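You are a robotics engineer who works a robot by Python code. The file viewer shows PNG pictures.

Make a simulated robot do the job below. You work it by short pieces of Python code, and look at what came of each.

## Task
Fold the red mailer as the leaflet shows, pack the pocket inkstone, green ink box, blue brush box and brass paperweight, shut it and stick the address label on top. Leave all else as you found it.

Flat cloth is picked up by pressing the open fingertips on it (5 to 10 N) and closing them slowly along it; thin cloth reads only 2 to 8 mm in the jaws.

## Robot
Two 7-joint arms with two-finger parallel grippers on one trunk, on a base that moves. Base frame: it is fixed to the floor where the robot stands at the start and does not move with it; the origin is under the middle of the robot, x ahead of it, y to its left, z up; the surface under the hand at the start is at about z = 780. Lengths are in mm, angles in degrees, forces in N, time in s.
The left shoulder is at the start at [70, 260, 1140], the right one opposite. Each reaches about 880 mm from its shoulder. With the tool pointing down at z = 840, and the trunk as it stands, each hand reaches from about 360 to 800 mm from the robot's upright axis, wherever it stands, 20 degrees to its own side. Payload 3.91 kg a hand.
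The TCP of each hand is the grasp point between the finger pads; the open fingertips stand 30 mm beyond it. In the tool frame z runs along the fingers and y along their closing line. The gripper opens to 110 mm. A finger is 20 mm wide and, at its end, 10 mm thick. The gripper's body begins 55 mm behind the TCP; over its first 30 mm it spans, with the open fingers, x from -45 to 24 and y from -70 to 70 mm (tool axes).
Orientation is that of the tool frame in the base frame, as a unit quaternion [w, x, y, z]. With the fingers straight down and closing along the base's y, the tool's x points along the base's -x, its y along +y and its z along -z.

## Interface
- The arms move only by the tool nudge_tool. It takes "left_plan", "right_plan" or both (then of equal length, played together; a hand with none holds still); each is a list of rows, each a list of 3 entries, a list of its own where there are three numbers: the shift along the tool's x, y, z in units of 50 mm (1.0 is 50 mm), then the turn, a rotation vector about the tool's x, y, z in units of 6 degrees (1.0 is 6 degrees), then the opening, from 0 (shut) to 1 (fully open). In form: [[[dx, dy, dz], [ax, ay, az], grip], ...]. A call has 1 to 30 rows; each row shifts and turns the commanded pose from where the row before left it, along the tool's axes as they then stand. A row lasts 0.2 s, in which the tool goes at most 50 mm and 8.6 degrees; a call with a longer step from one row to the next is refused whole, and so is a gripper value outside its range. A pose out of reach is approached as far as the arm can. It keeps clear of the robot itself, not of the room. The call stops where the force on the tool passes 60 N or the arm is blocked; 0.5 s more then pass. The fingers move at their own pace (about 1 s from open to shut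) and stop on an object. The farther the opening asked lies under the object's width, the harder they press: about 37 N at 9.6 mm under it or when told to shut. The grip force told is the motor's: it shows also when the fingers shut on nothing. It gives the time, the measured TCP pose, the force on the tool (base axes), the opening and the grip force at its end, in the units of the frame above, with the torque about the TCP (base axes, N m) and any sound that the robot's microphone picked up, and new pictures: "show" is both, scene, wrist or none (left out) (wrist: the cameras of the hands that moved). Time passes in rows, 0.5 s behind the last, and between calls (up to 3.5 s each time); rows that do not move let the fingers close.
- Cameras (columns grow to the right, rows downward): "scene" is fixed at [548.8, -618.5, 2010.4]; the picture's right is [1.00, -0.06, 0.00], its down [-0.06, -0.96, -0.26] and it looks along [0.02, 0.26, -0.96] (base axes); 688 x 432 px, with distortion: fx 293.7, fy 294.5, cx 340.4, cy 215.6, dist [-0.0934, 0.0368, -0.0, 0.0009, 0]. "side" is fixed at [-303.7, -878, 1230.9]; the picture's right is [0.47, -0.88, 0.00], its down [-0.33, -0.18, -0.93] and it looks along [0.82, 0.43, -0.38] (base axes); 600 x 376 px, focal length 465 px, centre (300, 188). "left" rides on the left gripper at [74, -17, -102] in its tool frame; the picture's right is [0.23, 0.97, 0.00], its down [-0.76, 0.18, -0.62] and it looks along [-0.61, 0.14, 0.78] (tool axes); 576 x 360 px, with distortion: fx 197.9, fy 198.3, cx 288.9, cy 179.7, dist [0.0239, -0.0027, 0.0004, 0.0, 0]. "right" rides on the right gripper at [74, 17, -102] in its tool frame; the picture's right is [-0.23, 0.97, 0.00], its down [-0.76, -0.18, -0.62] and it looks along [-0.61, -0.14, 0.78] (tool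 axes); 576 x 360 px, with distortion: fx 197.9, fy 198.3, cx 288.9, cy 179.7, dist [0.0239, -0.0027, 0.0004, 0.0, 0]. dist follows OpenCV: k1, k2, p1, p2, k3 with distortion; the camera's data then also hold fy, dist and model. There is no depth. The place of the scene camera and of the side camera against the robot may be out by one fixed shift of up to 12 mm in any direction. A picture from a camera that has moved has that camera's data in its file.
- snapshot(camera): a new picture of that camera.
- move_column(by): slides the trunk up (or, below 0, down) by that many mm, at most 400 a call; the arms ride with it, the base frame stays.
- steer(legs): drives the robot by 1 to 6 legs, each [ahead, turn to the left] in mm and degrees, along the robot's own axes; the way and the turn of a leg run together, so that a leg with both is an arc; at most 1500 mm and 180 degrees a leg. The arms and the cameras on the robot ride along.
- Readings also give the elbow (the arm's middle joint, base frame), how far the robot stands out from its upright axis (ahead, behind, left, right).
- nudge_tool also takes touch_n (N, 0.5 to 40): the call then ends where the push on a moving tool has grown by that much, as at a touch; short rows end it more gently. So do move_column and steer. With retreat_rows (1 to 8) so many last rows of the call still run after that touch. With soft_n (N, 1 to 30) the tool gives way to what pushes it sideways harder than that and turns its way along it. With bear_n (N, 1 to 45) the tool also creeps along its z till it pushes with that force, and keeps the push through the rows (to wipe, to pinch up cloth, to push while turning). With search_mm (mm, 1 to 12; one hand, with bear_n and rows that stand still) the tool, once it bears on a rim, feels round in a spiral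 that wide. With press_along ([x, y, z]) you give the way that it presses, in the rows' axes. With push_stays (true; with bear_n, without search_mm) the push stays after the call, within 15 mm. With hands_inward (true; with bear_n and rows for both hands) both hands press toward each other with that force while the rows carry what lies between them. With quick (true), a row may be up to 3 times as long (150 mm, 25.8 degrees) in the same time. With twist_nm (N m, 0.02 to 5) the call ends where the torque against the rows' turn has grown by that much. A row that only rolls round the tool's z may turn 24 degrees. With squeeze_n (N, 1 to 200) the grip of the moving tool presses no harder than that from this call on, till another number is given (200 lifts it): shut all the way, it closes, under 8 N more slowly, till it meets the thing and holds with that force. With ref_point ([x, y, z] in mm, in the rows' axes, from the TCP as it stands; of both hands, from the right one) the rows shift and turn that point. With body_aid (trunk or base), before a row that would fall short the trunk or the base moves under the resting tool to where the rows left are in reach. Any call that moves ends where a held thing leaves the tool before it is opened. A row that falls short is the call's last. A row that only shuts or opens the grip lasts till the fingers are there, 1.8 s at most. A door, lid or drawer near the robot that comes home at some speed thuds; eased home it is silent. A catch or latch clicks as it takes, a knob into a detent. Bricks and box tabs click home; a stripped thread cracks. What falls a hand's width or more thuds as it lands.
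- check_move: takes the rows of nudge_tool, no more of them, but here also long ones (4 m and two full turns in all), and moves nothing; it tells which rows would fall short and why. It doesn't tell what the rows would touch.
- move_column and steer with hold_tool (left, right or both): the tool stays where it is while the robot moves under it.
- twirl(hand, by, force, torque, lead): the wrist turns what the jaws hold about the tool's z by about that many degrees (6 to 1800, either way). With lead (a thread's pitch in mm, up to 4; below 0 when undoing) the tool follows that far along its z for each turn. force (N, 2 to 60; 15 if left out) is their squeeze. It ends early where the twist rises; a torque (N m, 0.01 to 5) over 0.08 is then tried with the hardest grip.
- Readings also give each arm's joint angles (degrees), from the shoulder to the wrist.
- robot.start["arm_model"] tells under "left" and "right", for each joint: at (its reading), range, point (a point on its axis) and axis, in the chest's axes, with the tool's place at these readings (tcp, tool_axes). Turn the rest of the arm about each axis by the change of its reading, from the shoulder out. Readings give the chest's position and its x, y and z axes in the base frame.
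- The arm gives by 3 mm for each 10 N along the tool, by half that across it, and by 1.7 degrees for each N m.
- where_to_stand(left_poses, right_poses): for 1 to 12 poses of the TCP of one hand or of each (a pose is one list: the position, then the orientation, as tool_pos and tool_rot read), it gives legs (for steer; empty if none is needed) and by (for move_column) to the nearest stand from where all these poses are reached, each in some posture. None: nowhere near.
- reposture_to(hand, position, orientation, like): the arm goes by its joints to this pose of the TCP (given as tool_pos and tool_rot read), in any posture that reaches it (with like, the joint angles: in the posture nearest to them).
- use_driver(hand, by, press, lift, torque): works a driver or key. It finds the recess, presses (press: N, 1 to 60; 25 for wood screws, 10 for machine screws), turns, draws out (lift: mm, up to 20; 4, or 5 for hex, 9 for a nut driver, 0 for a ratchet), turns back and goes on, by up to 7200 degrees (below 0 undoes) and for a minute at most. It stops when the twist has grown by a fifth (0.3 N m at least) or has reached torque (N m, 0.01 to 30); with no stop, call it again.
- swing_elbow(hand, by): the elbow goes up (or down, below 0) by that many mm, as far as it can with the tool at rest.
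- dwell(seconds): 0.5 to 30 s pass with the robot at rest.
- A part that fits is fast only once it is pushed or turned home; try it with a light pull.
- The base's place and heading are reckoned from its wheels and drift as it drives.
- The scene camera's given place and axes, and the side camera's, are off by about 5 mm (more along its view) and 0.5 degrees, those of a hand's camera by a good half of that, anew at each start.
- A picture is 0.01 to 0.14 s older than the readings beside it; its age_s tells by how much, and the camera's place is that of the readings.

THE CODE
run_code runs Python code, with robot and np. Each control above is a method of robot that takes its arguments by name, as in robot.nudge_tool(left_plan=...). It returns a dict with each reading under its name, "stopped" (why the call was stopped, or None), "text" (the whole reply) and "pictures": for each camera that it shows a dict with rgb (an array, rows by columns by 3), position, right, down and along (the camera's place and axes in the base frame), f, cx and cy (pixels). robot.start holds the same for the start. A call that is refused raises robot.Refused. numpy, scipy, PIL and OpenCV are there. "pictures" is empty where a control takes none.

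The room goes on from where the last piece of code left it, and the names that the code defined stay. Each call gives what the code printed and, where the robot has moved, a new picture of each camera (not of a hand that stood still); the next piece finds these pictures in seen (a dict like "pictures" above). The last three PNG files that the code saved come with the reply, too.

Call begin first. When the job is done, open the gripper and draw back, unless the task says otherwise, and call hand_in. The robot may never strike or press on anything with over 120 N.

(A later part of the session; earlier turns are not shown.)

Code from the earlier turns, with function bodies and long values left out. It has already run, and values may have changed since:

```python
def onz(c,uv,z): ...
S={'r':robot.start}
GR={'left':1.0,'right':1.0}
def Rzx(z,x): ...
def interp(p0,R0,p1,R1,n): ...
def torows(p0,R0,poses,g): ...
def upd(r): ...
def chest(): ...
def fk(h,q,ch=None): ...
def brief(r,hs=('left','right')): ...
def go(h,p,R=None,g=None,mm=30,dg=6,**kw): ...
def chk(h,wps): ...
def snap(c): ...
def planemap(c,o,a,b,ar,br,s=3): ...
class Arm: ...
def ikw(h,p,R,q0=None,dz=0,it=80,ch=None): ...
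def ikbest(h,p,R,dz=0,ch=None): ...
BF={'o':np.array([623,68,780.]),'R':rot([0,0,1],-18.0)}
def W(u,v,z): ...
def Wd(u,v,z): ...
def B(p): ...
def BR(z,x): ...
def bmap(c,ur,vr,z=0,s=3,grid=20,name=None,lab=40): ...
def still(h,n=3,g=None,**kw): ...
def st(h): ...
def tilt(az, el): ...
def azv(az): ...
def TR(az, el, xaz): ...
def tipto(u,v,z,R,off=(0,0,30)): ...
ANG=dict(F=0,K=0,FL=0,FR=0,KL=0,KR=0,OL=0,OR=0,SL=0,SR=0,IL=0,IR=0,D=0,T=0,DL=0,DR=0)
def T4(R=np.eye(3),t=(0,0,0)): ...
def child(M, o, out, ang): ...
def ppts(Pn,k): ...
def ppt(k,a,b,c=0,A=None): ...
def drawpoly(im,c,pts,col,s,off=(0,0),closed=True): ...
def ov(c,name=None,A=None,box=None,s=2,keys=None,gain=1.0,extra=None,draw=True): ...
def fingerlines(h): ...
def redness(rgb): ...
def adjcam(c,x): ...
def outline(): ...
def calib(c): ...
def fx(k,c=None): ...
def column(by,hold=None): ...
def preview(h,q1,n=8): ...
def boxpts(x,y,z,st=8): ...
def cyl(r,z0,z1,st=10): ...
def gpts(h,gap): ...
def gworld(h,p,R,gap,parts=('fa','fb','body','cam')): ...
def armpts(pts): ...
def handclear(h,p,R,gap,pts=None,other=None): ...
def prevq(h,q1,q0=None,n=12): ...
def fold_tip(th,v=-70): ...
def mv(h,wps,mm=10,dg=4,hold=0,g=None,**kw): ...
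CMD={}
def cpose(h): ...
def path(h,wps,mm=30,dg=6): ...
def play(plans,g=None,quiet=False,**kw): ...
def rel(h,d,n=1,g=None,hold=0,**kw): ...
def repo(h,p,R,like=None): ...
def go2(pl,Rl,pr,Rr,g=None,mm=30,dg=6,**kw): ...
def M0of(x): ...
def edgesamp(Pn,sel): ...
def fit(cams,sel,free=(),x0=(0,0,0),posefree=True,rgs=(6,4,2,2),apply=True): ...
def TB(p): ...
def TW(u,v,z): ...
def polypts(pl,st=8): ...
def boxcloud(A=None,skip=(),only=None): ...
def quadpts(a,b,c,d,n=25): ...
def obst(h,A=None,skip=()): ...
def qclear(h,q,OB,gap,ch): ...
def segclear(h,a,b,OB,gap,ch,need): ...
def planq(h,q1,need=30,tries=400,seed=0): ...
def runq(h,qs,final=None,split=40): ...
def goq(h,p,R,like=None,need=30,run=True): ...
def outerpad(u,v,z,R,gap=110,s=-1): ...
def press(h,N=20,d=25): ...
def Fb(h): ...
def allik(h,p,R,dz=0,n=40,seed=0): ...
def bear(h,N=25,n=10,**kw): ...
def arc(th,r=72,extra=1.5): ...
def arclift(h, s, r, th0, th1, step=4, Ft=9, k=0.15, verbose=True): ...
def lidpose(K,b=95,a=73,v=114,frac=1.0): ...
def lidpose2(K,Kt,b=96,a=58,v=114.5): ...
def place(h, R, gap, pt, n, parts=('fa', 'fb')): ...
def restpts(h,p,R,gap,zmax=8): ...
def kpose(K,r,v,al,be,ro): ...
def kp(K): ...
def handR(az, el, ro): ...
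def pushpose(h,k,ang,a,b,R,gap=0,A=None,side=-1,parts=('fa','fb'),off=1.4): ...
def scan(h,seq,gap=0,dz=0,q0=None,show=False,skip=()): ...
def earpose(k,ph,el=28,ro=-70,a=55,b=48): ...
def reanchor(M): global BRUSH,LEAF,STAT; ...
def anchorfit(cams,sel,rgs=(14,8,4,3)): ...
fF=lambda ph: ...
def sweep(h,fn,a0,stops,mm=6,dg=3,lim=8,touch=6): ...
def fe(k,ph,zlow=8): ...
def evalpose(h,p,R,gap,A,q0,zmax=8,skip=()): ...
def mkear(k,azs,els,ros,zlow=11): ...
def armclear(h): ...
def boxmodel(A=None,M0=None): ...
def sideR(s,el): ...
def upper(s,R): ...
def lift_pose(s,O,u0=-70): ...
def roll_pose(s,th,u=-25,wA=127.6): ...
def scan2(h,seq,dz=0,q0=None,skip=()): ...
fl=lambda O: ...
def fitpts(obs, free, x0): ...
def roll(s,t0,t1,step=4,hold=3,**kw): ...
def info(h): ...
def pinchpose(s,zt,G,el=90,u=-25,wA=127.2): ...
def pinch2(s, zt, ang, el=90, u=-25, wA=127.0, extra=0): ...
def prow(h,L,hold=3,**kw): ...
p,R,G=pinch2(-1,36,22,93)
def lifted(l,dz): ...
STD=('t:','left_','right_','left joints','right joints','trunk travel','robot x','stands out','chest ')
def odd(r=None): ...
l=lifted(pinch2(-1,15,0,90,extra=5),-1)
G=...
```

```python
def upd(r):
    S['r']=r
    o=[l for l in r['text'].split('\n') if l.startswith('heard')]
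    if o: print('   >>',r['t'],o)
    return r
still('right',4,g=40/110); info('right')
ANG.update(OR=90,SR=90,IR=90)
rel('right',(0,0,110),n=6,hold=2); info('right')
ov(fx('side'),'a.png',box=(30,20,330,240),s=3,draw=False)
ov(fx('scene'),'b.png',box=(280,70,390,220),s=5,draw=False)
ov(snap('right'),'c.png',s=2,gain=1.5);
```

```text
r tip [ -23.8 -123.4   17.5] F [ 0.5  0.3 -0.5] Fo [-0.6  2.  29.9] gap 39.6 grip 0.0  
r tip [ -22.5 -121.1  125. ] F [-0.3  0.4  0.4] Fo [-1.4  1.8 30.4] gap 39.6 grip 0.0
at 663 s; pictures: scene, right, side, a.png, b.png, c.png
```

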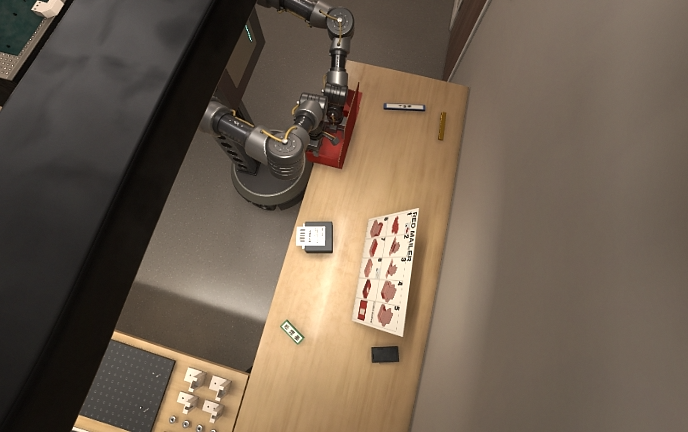

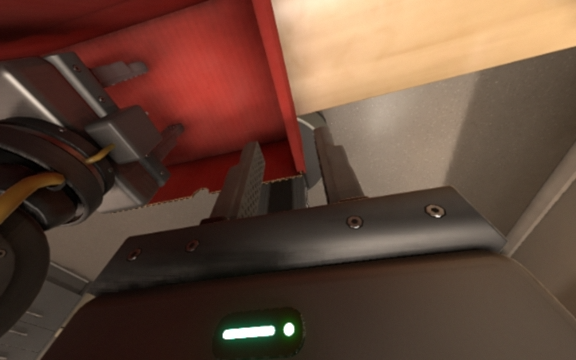

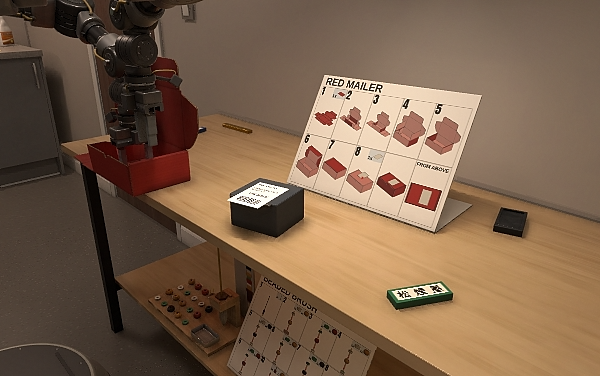

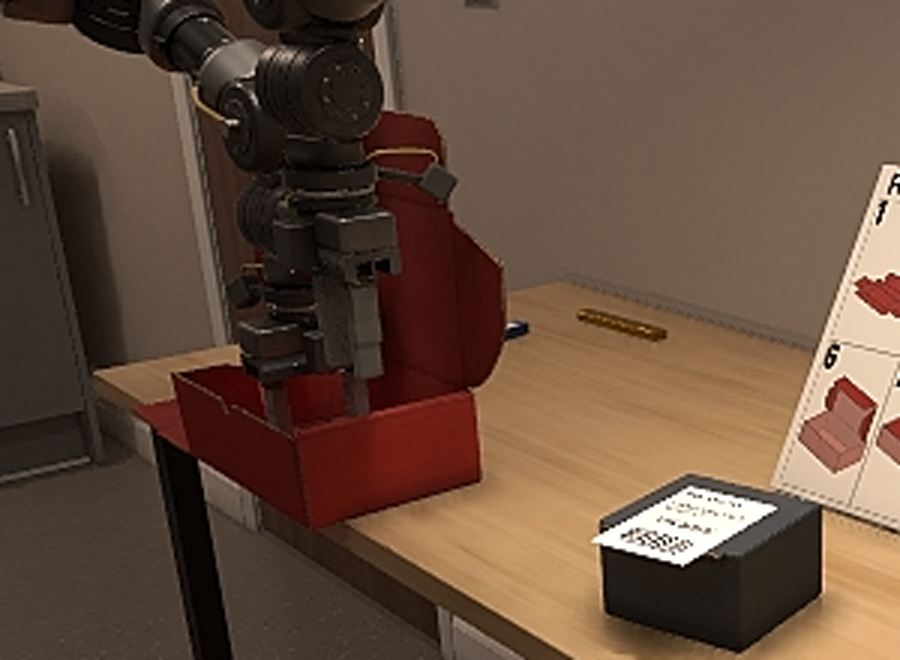

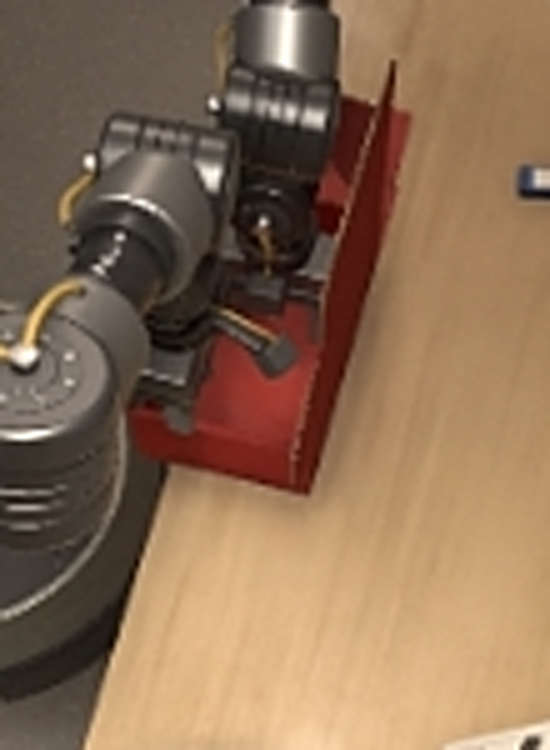

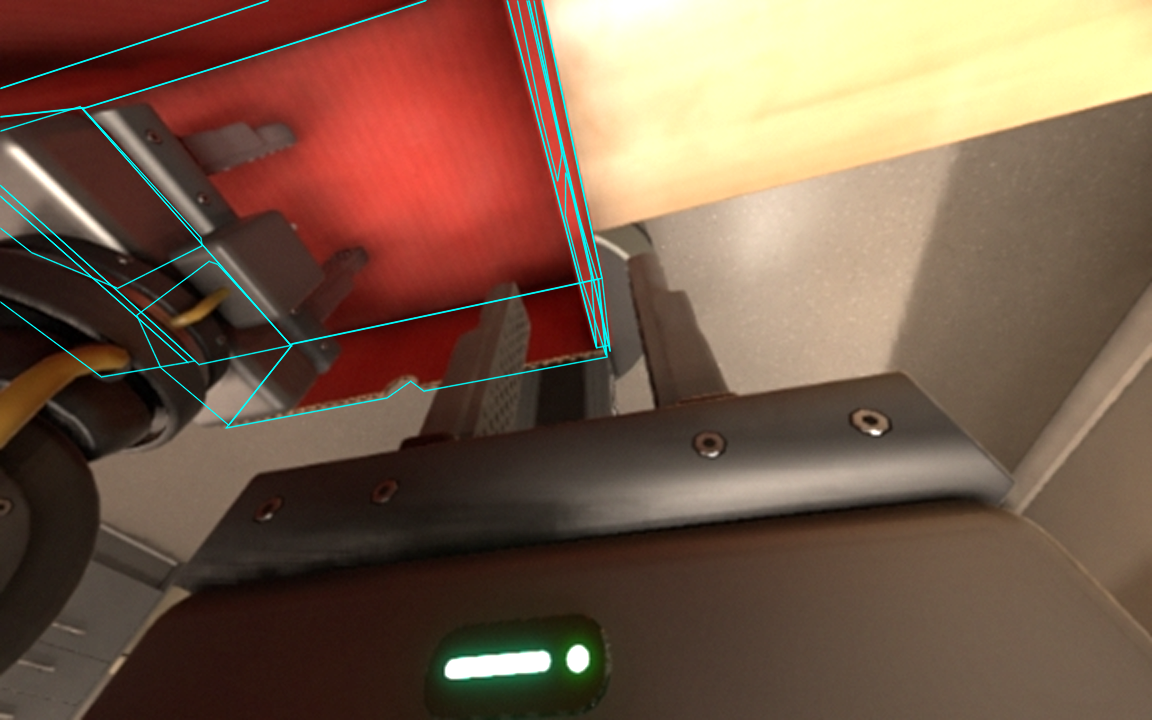

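```python
RoL=BF['R']@Rzx([0,0,-1],[0,1,0]); RoR=BF['R']@Rzx([0,0,-1],[0,-1,0]); Rv=BF['R']@Rzx([0,0,-1],[1,0,0])
def dustpose(s,ang,a=52,b=118,A=None):
    k='DL' if s>0 else 'DR'
    M=boxmodel({**(A or {}),k:ang})[k][0]
    p=M[:3,:3]@[a,-s*b,0]+M[:3,3]
    return p,Rzx(M[:3,1]*s,M[:3,0])
for a in (68,30,0,-25): 
    p,R=dustpose(1,a); print(a,np.round(B(p)),np.round(BF['R'].T@R[:,0],2),np.round(BF['R'].T@R[:,2],2))
print(scan('left',[(dustpose(1,a),{'DL':a}) for a in range(68,-40,-12)],gap=10,q0=np.array(S['r']['left_joint angles']),show=True,skip=('DL',)))
print(scan('right',[((W(8,-35,z),RoR),{}) for z in (160,100,33)],gap=60,q0=np.array(S['r']['right_joint angles']),show=True))
```

```text
68 [ 36. 135. 202.] [-0.93  0.37  0.02] [-0.02  0.   -1.  ]
30 [ 58. 161. 202.] [-0.5   0.87  0.01] [-0.02  0.   -1.  ]
0 [ 84. 168. 201.] [-0.  1.  0.] [-0.02  0.   -1.  ]
-25 [106. 163. 201.] [ 0.42  0.91 -0.01] [-0.02  0.   -1.  ]
{'DL': 68} [ 36. 135. 202.] [ 106.   11. -117.  102.  -63.   12.  157.] [  0.  15.   9. 256. 132.]
{'DL': 56} [ 41. 145. 202.] [ 107.   11. -120.  102.  -61.   13.  144.] [  0.  23.  10. 256. 141.]
{'DL': 44} [ 48. 153. 202.] [ 108.   12. -121.  101.  -60.   13.  130.] [  0.  24.  10. 256. 153.]
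{'DL': 32} [ 56. 160. 202.] [ 108.   12. -122.   99.  -60.   14.  116.] [  0.  24.  11. 256. 167.]
{'DL': 20} [ 66. 165. 202.] [ 107.   12. -122.   97.  -60.   15.  102.] [  0.  24.  11. 255. 181.]
{'DL': 8} [ 77. 167. 202.] [ 107.   12. -122.   94.  -61.   16.   88.] [  0.  23.  12. 255. 189.]
{'DL': -4} [ 88. 168. 201.] [ 107.   12. -122.   92.  -61.   17.   74.] [  0.  23.  12. 255. 194.]
{'DL': -16} [ 98. 166. 201.] [ 106.   11. -123.   88.  -61.   18.   60.] [  0.  23.  11. 255. 198.]
{'DL': -28} [108. 162. 201.] [ 106.    9. -123.   85.  -61.   19.   47.] [  0.  23.  11. 255. 200.]
{'err': 0, 'marg': 15, 'clear': 9, 'zmin': 255, 'other': 132, 'q0': [82, -6, -118, 81, -62, -4, 87]}
{} [  8. -35. 160.] [ 102.    7. -120.  106.  -59.    5.   98.] [  0.  25.  14. 215. -26.]
{} [  8. -35. 100.] [  94.    6. -120.  101.  -60.   -2.   94.] [  0.  24.  13. 155. -28.]
{} [  8. -35.  33.] [  83.    6. -119.   92.  -60.   -8.   87.] [  0.  24.  12.  88. -29.]
{'err': 0, 'marg': 24, 'clear': 12, 'zmin': 88, 'other': -29, 'q0': [95, 23, -110, 118, -72, -4, 5]}
at 663 s; pictures: none, as the robot has not moved
```

```python
CMD.clear()
rel('left',(0,0,25),n=3,hold=2); CMD.pop('left',None); st('left')
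mv('left',[(W(2,22,90),RoL),(W(2,22,290),RoL)],mm=25,hold=1)
p,R=dustpose(1,68); mv('left',[(p+[0,0,88],R)],mm=25,dg=7,hold=2,g=0.3)
mv('right',[(W(-5,-100,185),None)],mm=25)
mv('right',[(W(4,-60,190),RoR)],mm=20,dg=7,hold=2,g=0.55)
print(S['r']['right_joint angles'],S['r']['left_joint angles'])
cl=snap('left'); cr=snap('right')
ov(cl,'a.png',s=2,gain=1.2); ov(cr,'b.png',s=2,gain=1.2); ov(fx('side'),'c.png',box=(30,20,330,240),s=3);
```

```text
SHORT []
left B [ 7.9 31.5 46.5] z [ 0.  0. -1.] x [-0.001  1.     0.   ] F [ 0.4 -0.4  0.3] gap 60.0
l tip [ -1.7  23.6 259. ] err [-3.7  1.6 -1. ] 0.2 F [ 0.1  0.  -0.1] Fo [ 0.3 -0.4 -0.6] gap 60.0 
l tip [ 33.4 135.9 256.7] err [-1.8  0.5 -3.6] 0.1 F [-0.1  0.2 -0.4] Fo [0.4 0.1 1.3] gap 33.0 
r tip [  -9.2 -100.3  155.5] err [-4.  -0.2  0.5] 0.0 F [ 1.2  1.2 -0.3] Fo [ 0.4  0.4 -0.5] gap 39.6 
r tip [  0.4 -57.3 160.7] err [-3.6  2.7  0.7] 0.2 F [-1.   0.5 -0.5] Fo [-0.2 -0.4 -0.7] gap 61.0 
[101.0, 13.0, -110.5, 111.2, -69.3, 3.7, 98.2] [113.3, 13.0, -110.1, 104.5, -70.1, 19.3, 157.5]
at 674 s; pictures: scene, right, left, side, a.png, b.png, c.png
```

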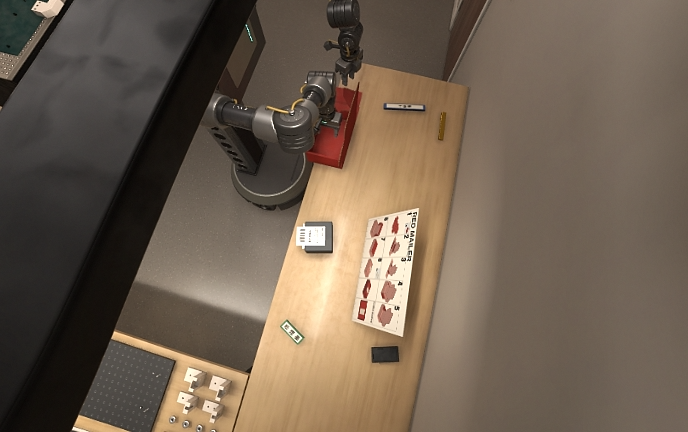

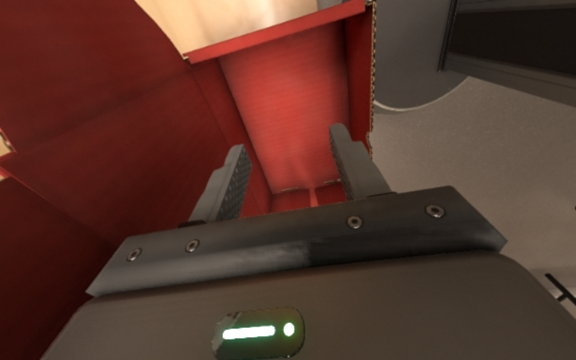

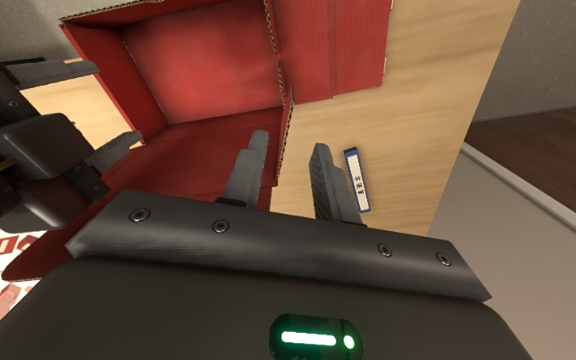

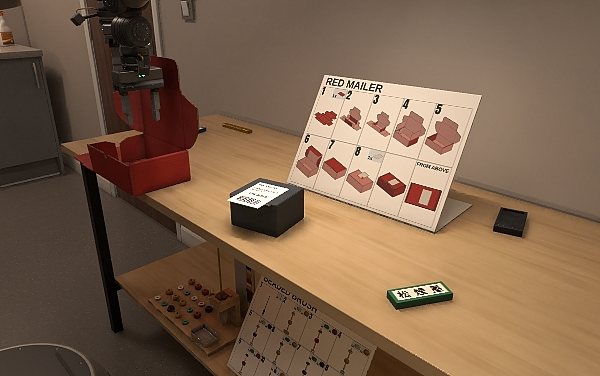

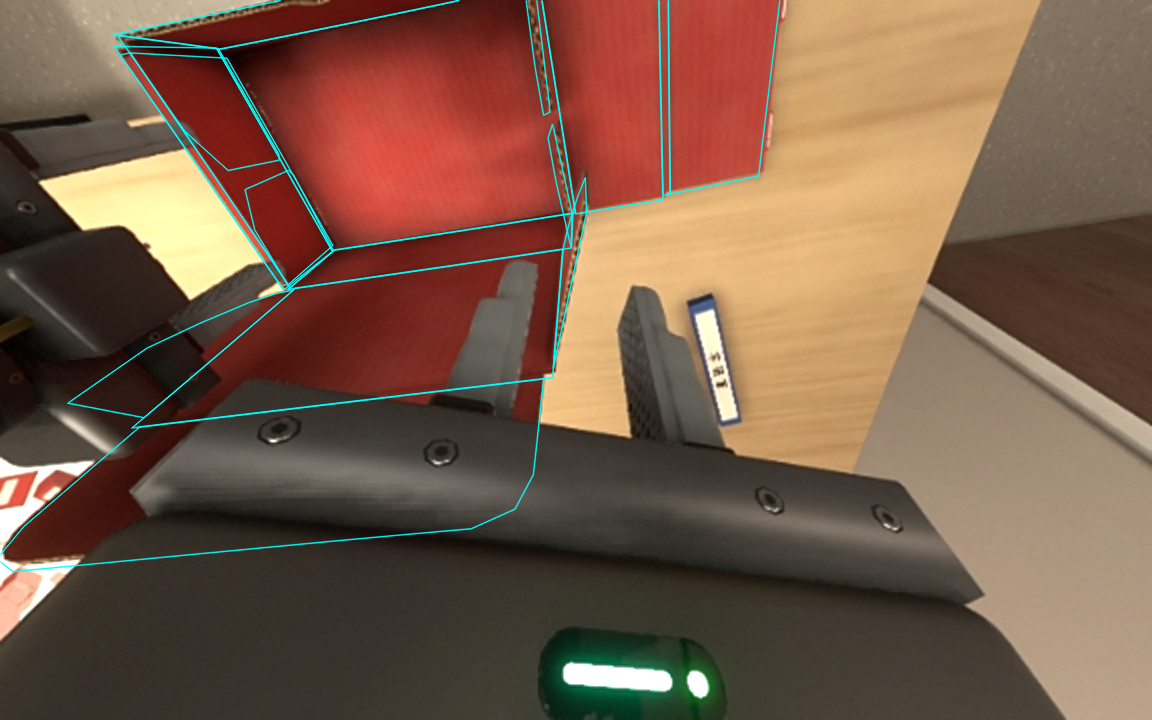

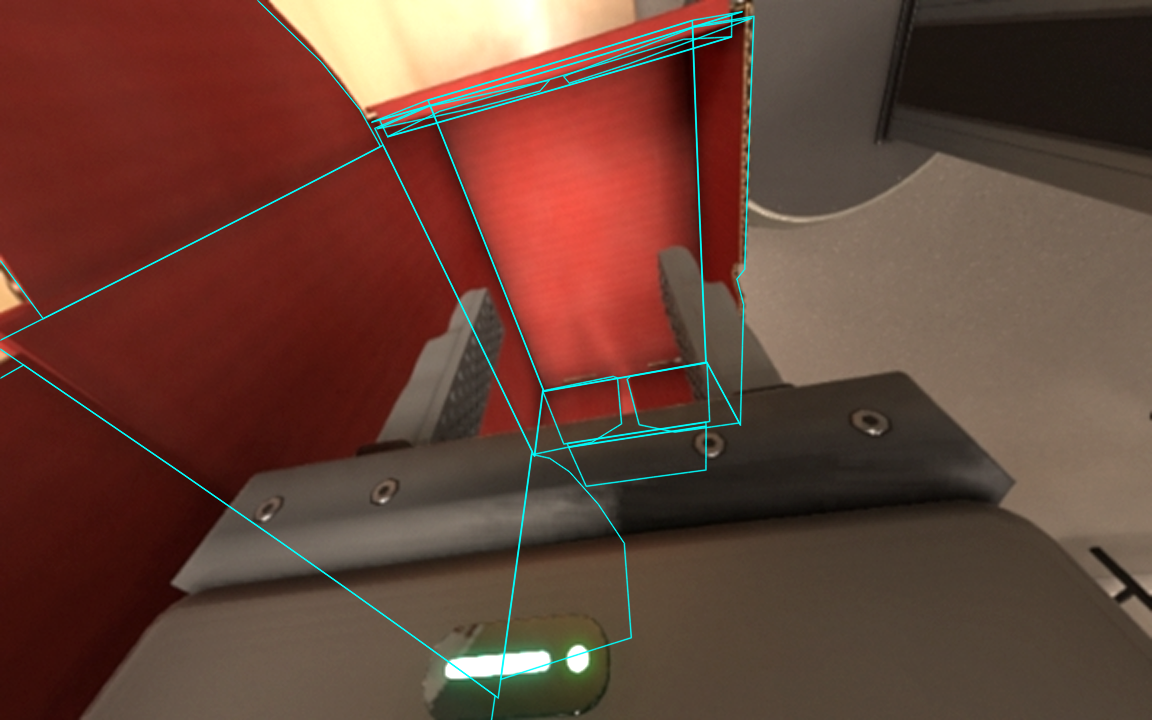

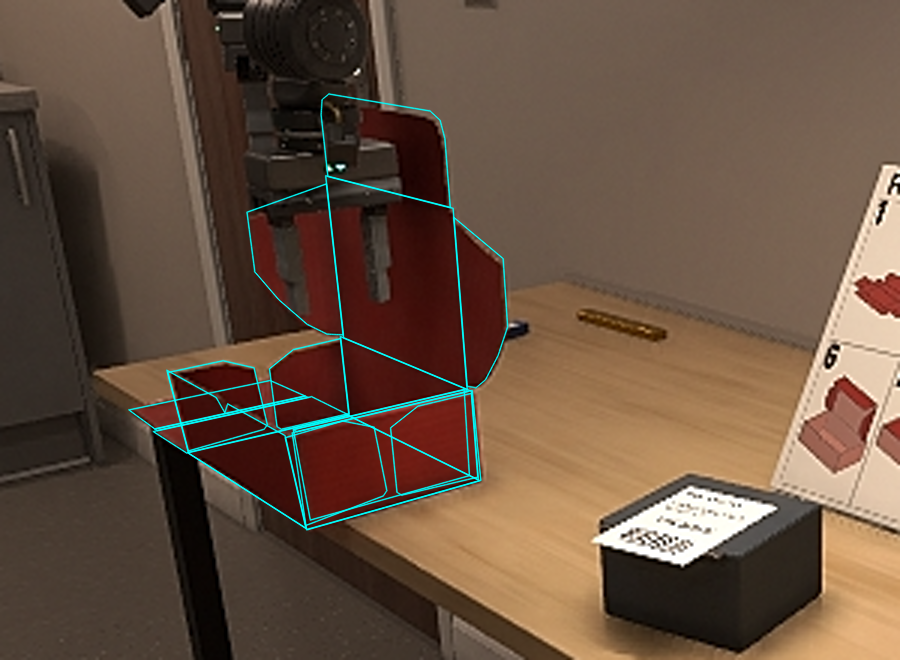

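```python
CMD.clear()
mv('right',[(W(8,-38,110),RoR),(W(8,-36,42),RoR)],mm=15,hold=2,touch_n=12)
bear('right',30,n=12)
p,R=dustpose(1,67); mv('left',[(p+[0,0,50],R),(p,R)],mm=12,hold=3)
info('left'); st('right')
ov(snap('left'),'a.png',s=2,gain=1.2,keys=['DL','D']);
```

```text
r tip [  9.9 -38.2  11.4] err [ 2.  -2.2 -0.6] 0.2 F [ 0.4 -0.7 -0.3] Fo [ 0.1  0.3 -0.7] gap 61.0 
right B [ 10.8 -37.7  32.6] z [ 0.  0. -1.] x [ 0. -1.  0.] F [-1.1 -3.3 30.5] gap 60.6
l tip [ 37.5 135.8 171.4] err [ 2.1 -0.4 -0.9] 0.5 F [ 0.1 -0.6  0. ] Fo [-1.6 -3.2 29.7] gap 33.0 
l tip [ 37.5 135.8 171.4] F [ 0.1 -0.6  0. ] Fo [-1.6 -3.2 29.7] gap 33.0 grip 0.2  
right B [ 10.8 -37.7  32.6] z [ 0.  0. -1.] x [ 0. -1.  0.] F [-1.6 -3.2 29.7] gap 60.6
at 686 s; pictures: scene, right, left, side, a.png
```

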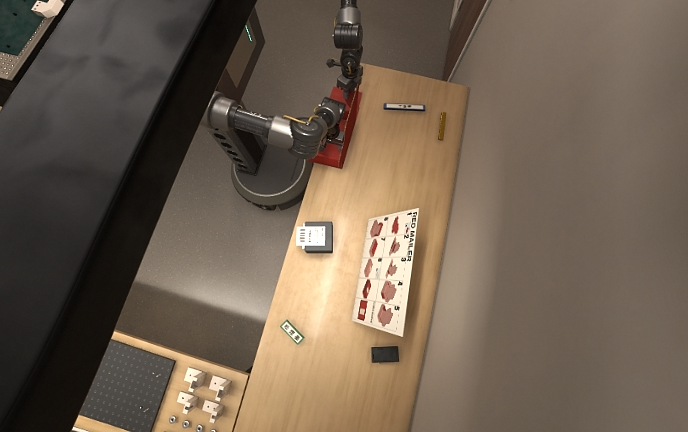

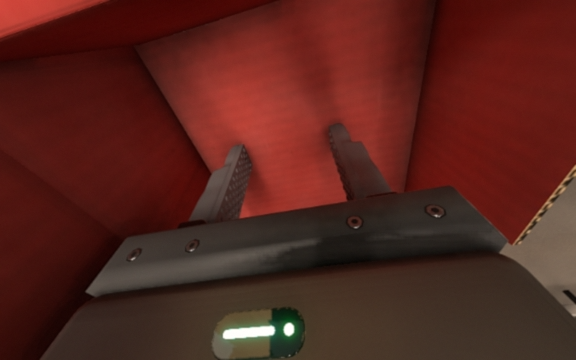

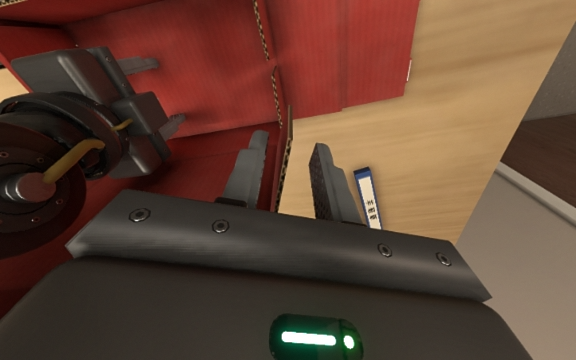

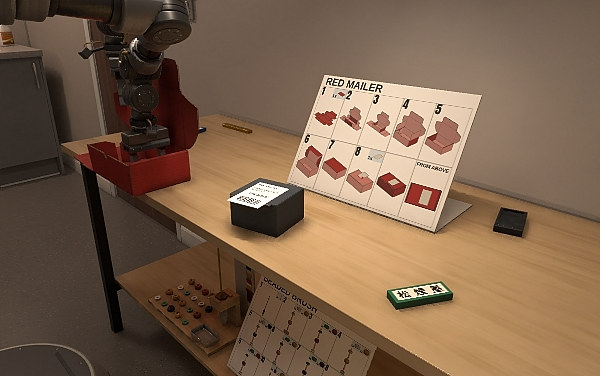

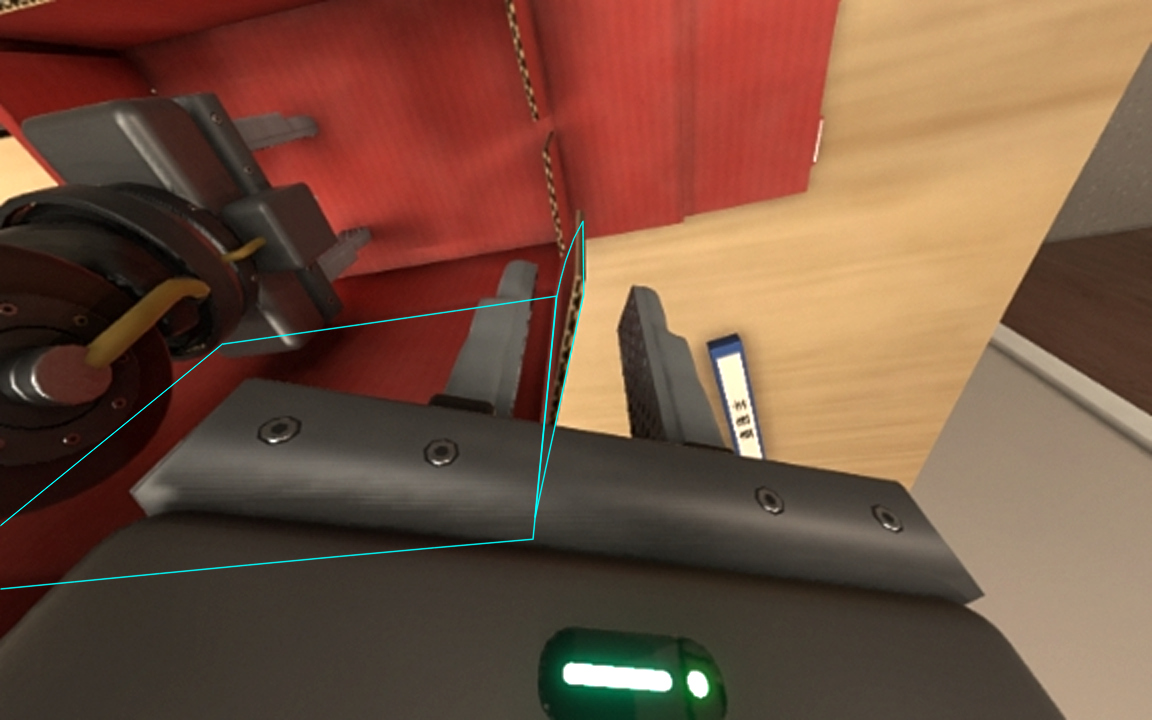

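```python
still('left',6,g=1.0/110); info('left')
a=67
for a1 in [50,30,10,-10,-28]:
    ps=[dustpose(1,x) for x in np.linspace(a,a1,6)[1:]]
    play({'left':ps+[ps[-1]]*2},quiet=True); info('left'); a=a1
    if np.linalg.norm(Fb('left'))>11 or S['r']['stopped']: break
print(a)
ov(snap('left'),'a.png',A={'DL':a},s=2,gain=1.2,keys=['DL','D']); ov(fx('scene'),'b.png',A={'DL':a},box=(280,50,390,200),s=5,keys=['DL','D','T']);
```

```text
l tip [ 37.3 134.  172.5] F [-0.2 -4.8  0.9] Fo [-2.6 -1.6 29.2] gap 2.3 grip 36.9  
l tip [ 46.1 145.7 172.3] F [-1.8 -7.6 -0.1] Fo [-0.9 -2.4 29.3] gap 2.3 grip 36.9  
l tip [ 58.7 155.9 171.2] F [-1.8 -7.3  0.6] Fo [-1.1 -1.8 29.9] gap 2.3 grip 36.9  
l tip [ 75.3 163.5 171.7] F [ -2.2 -10.1  -0.4] Fo [-0.7 -0.8 29.2] gap 2.3 grip 37.1  
l tip [ 93.9 164.3 170.1] F [-3.1 -9.   0. ] Fo [-0.4  0.2 29.1] gap 2.3 grip 37.1  
l tip [109.5 158.6 170.1] F [-3.6 -6.7 -0.2] Fo [ 0.5 -0.2 29.3] gap 2.3 grip 37.2  
-28
at 696 s; pictures: scene, left, side, a.png, b.png
```

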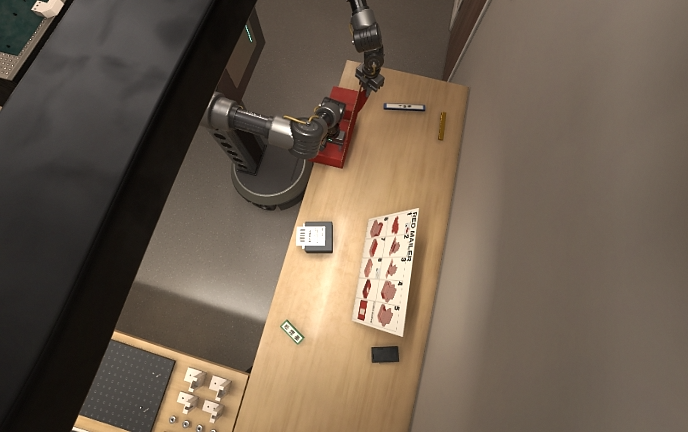

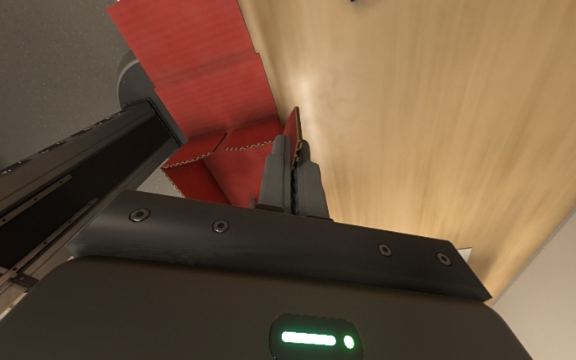

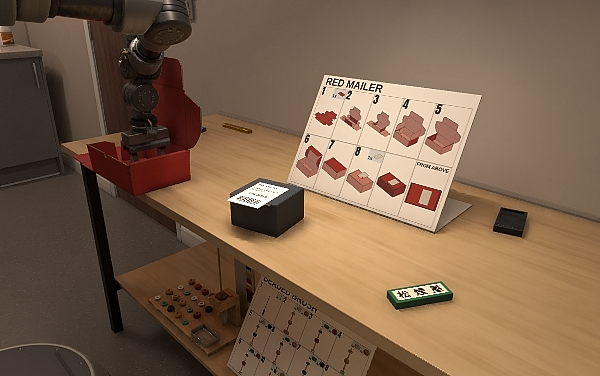

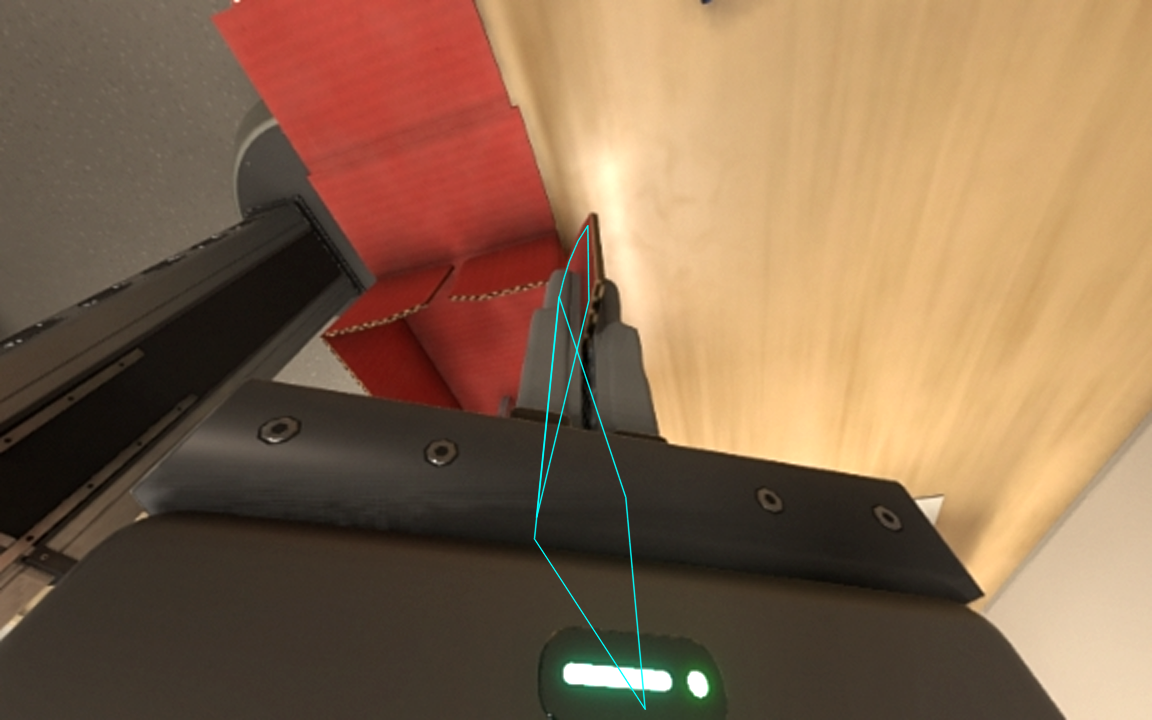

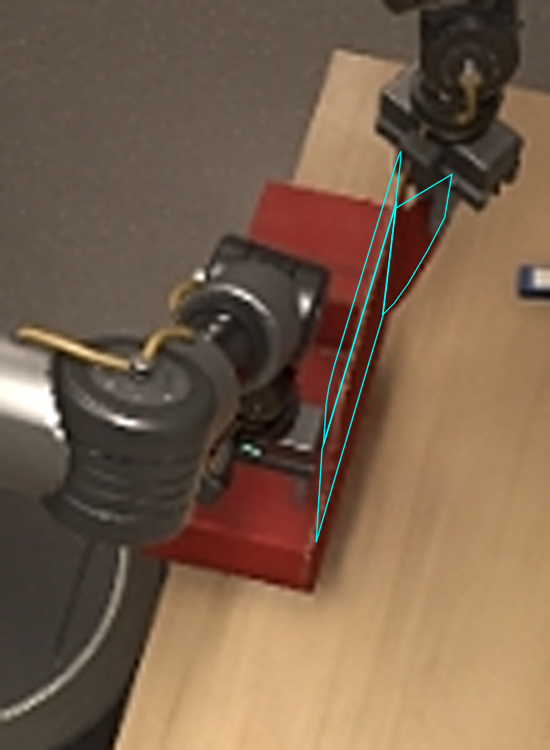

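```python
ps=[dustpose(1,x) for x in np.linspace(-28,-14,4)[1:]]
play({'left':ps+[ps[-1]]*2},quiet=True); info('left'); print(S['r']['left_moment'])
still('left',6,g=0.45); info('left')
rel('left',(0,8,85),n=5,hold=2); info('left')
cl=snap('left'); c1=fx('scene'); c2=fx('side')
ANG['DL']=-5
x=fit([cl,c1],{'DL':[2,3,4,5]},free=['DL'],posefree=False,apply=False,rgs=(12,6,3))
ov(cl,'a.png',s=2,gain=1.2); ov(c1,'b.png',box=(280,50,390,200),s=5);
```

```text
l tip [ 99.2 164.2 170.3] F [-2.6 -6.8 -0.2] Fo [-0.5 -0.1 29.9] gap 2.3 grip 37.2  
[0.15, 0.09, 0.02]
l tip [ 98.9 164.2 170.5] F [ 0.8  0.4 -0.1] Fo [ 1.2 -0.7 28.9] gap 49.2 grip 0.0  
l tip [ 99.6 174.2 256.7] F [-0.6  0.9 -0.7] Fo [-0.6 -0.5 29.9] gap 49.2 grip 0.0  
fit [ 0.  0. -0.] {'DL': -4.6} n [3, 6] of 14 med 1.12
at 701 s; pictures: scene, left, side, a.png, b.png
```

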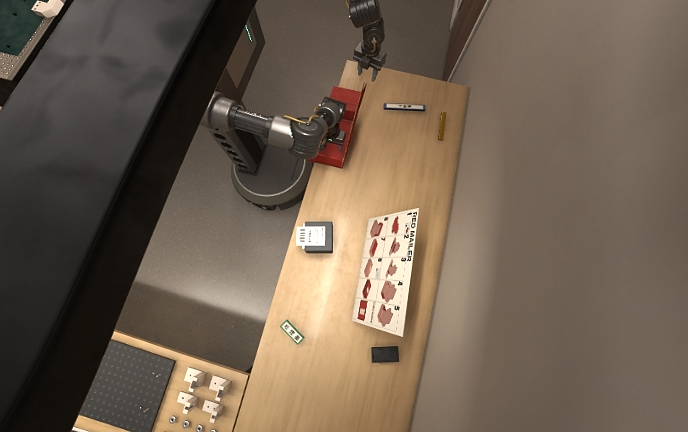

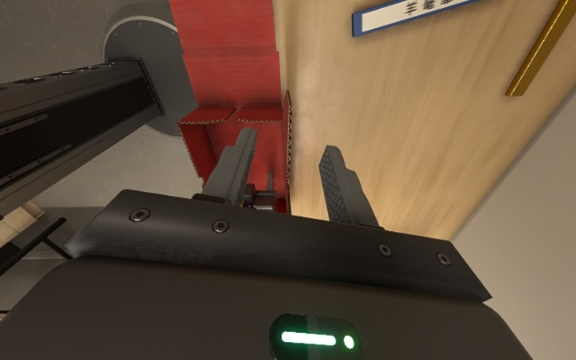

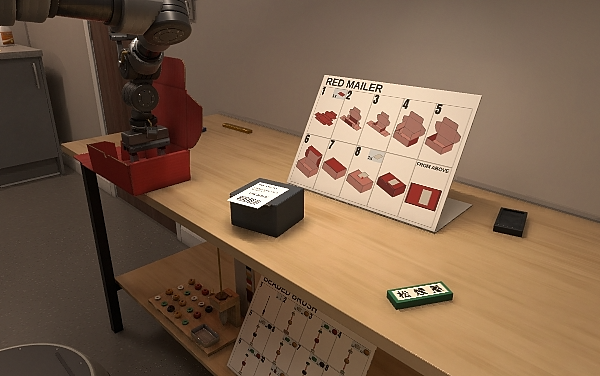

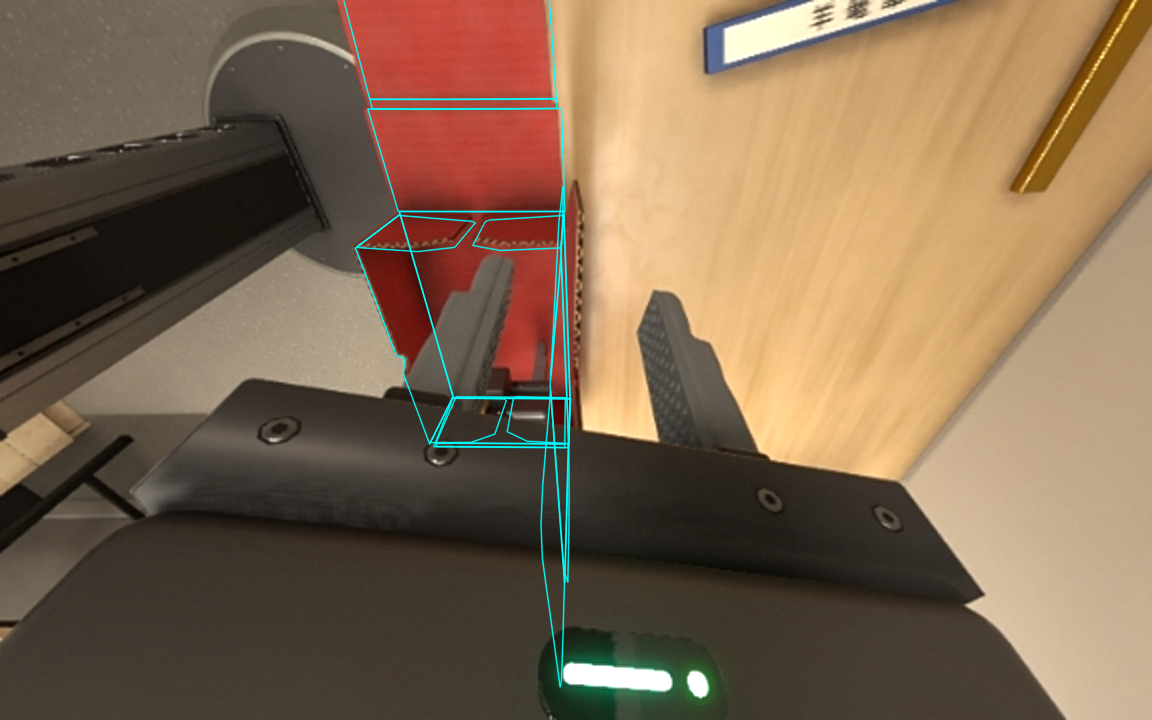

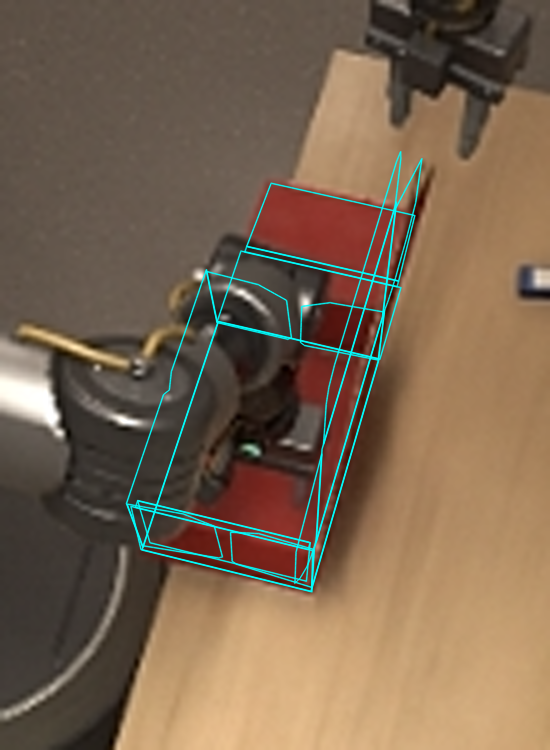

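```python
ANG['DL']=-9
SELB={'T':[0,3,6],'F':[1,4],'IL':[0,1,2],'OL':[0,2],'DR':[2,3,4,5]}
x=fit([cl,c1,c2],SELB,free=['F','K'],apply=False)
x=fit([cl],{'F':[1,4],'IL':[0,1,2],'OL':[0,2]},free=['F'],apply=False)
mv('left',[(W(-20,270,260),RoL)],mm=25,dg=6,hold=2,g=0.6)
cl2=snap('left')
x=fit([cl2],{'F':[1,4],'IL':[0,1,2],'OL':[0,2]},free=['F'],apply=False)
ov(cl2,'a.png',s=2,gain=1.1)
seq=[(f'lift{O}',*lift_pose(1,O),0,{'OL':O}) for O in (0,15,40,65,90)]+[(f'roll{t}',*roll_pose(1,t)) for t in (120,150,180,210,240,270)]
scan2('left',seq,skip=('OL','SL','IL'))
```

```text
fit [-1.6  3.8  0.5] {'F': 86.8, 'K': 84.7} n [28, 55, 67] of 91 med 0.32
fit [-0.1 26.   1.1] {'F': 88.4} n [20] of 54 med 0.16
l tip [-15.3 270.3 230.9] err [4.8 0.4 0.9] 0.3 F [ 0.3 -0.1 -0.2] Fo [-0.1 -0.3 28.9] gap 66.4 
fit [0.9 0.5 1. ] {'F': 87.6} n [43] of 54 med 0.11
lift0 G 0 A [-70. 291. -23.] B [291. -23.] [ 53.  58. -91. 104. -40.   3. -57.] e 0 m 40 cl 166 z 11 oth 283
lift15 G 0 A [-69. 285.  22.] B [285.  22.] [ 58.  61. -92. 109. -41.   6. -52.] e 0 m 35 cl 171 z 51 oth 280
lift40 G 0 A [-32. 248.  90.] B [248.  90.] [ 60.  61. -89. 107. -36.  20. -49.] e 0 m 37 cl 136 z 93 oth 234
lift65 G 0 A [-25. 193. 123.] B [193. 123.] [ 61.  57. -87. 110. -33.  18. -43.] e 0 m 34 cl 106 z 117 oth 180
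lift90 G 0 A [-25. 132. 128.] B [132. 128.] [ 58.  51. -85. 111. -29.  15. -40.] e 0 m 33 cl 58 z 113 oth 119
roll120 G 38 A [-25. 132.  95.] B [108. 125.] [ 64.  46. -89. 113. -36.   4. -35.] e 0 m 31 cl 38 z 115 oth 94
roll150 G 62 A [-25. 132.  73.] B [ 85. 114.] [ 71.  40. -96. 114. -41.  -4. -27.] e 0 m 30 cl 28 z 118 oth 70
roll180 G 60 A [-25. 128.  61.] B [76. 91.] [  77.   32. -103.  113.  -46.   -9.  -18.] e 0 m 31 cl 24 z 119 oth 59
roll210 G 51 A [-25. 128.  50.] B [79. 67.] [  82.   23. -110.  110.  -51.  -12.  -10.] e 0 m 33 cl 20 z 118 oth 65
roll240 G 34 A [-25. 128.  41.] B [94. 46.] [  86.   14. -116.  107.  -56.  -11.   -2.] e 0 m 28 cl 18 z 118 oth 55
roll270 G 10 A [-25. 128.  35.] B [117.  35.] [  88.    8. -120.  104.  -60.   -9.    3.] e 0 m 24 cl 7 z 120 oth 53
at 703 s; pictures: scene, left, side, a.png
```

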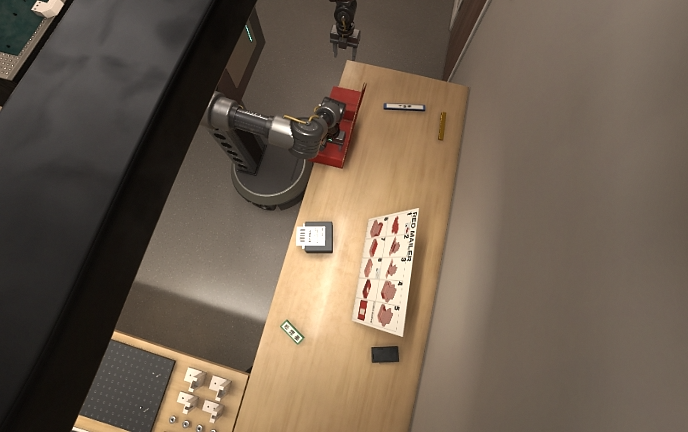

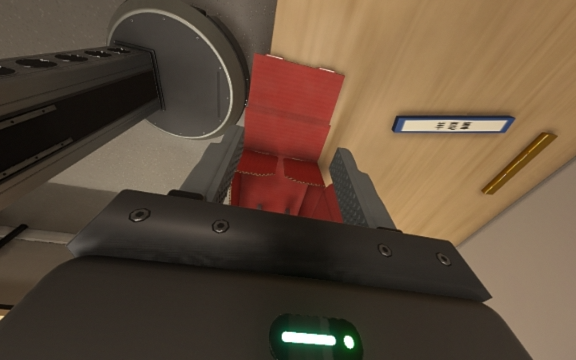

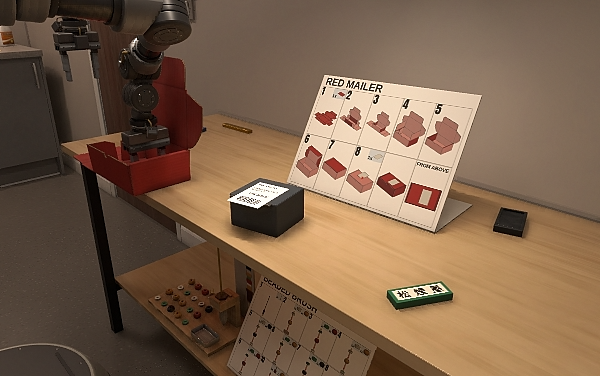

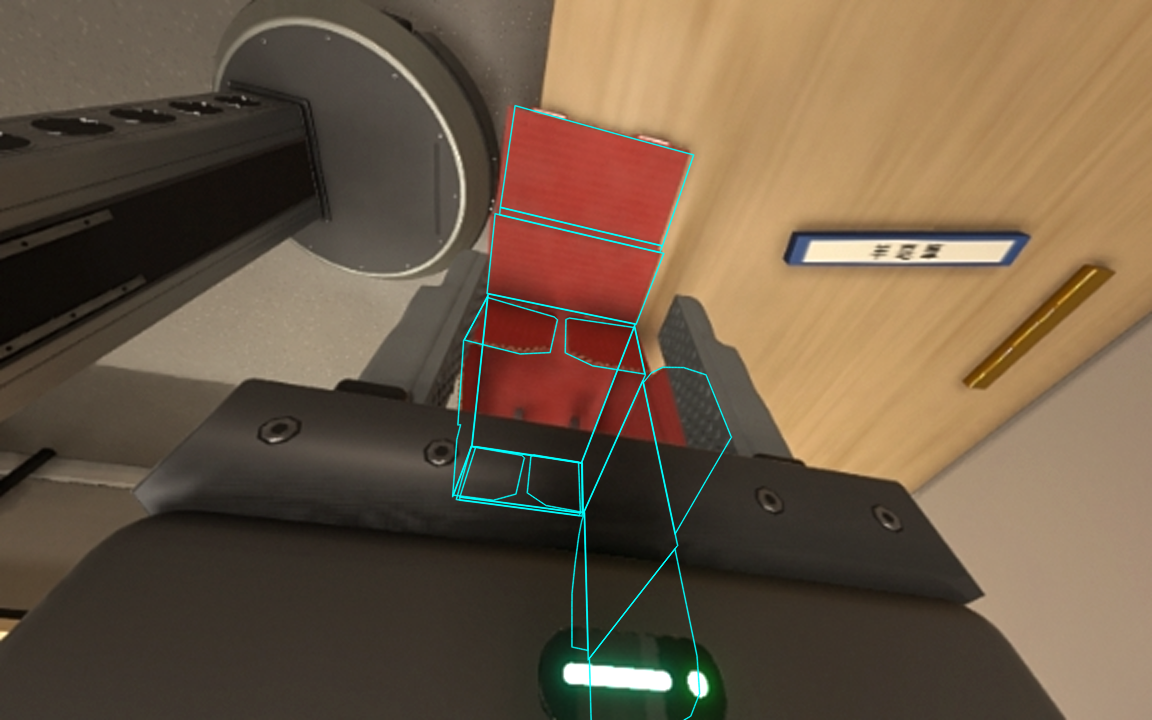

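```python
c1=fx('scene'); c2=fx('side')
x=fit([cl2,c1,c2],SELB,free=['F','K'],apply=True)
e=B(onz(cl2,np.array([[273.,45.],[277.,0.]]),780)); print('table edge',np.round(e))
still('left',4,g=0)
p,R=lift_pose(1,0)
goq('left',p+Wd(-34,30,70),R,like=np.array([53,58,-91,104,-40,3,-57.]))
st('left'); st('right')
mv('left',[(p+Wd(-34,6,0),R)],mm=12,hold=3)
cl=snap('left'); ov(cl,'a.png',s=2,gain=1.1,keys=['IL','OL','base']); ov(fx('scene'),'b.png',box=(280,30,390,180),s=5,draw=False);
```

```text
fit [0.1 0.6 0.8] {'F': 85.6, 'K': 85.0} n [41, 55, 59] of 91 med 0.31
table edge [[-48. 309.   0.]
 [-51. 360.   0.]]
goal q [ 59.  70. -92. 118. -43.   3. -51.] err 0.0 margin 26
direct; clear 135 53 54
left repo None [-53.2 258.6 155.1] [89.0, 50.7, -107.6, 120.4, -53.4, 7.6, 17.5]
left repo None [-104.   339.    72.4] [60.4, 69.8, -94.3, 118.0, -41.9, 3.4, -51.3]
left B [-104.   339.    72.4] z [ 0.006 -0.578 -0.816] x [1.    0.    0.007] F [-0.4 -0.3  0.9] gap 0.0
right B [  9.3 -37.4  33.1] z [ 0.002  0.003 -1.   ] x [-0.006 -1.    -0.003] F [-0.2 -0.6 29.3] gap 60.7
l tip [-104.8  295.   -25. ] err [-0.6 -1.6 -2. ] 0.2 F [-0.6 -0.3  0.5] Fo [ 0.1 -1.3 29.6] gap 0.0
at 712 s; pictures: scene, left, side, a.png, b.png
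```

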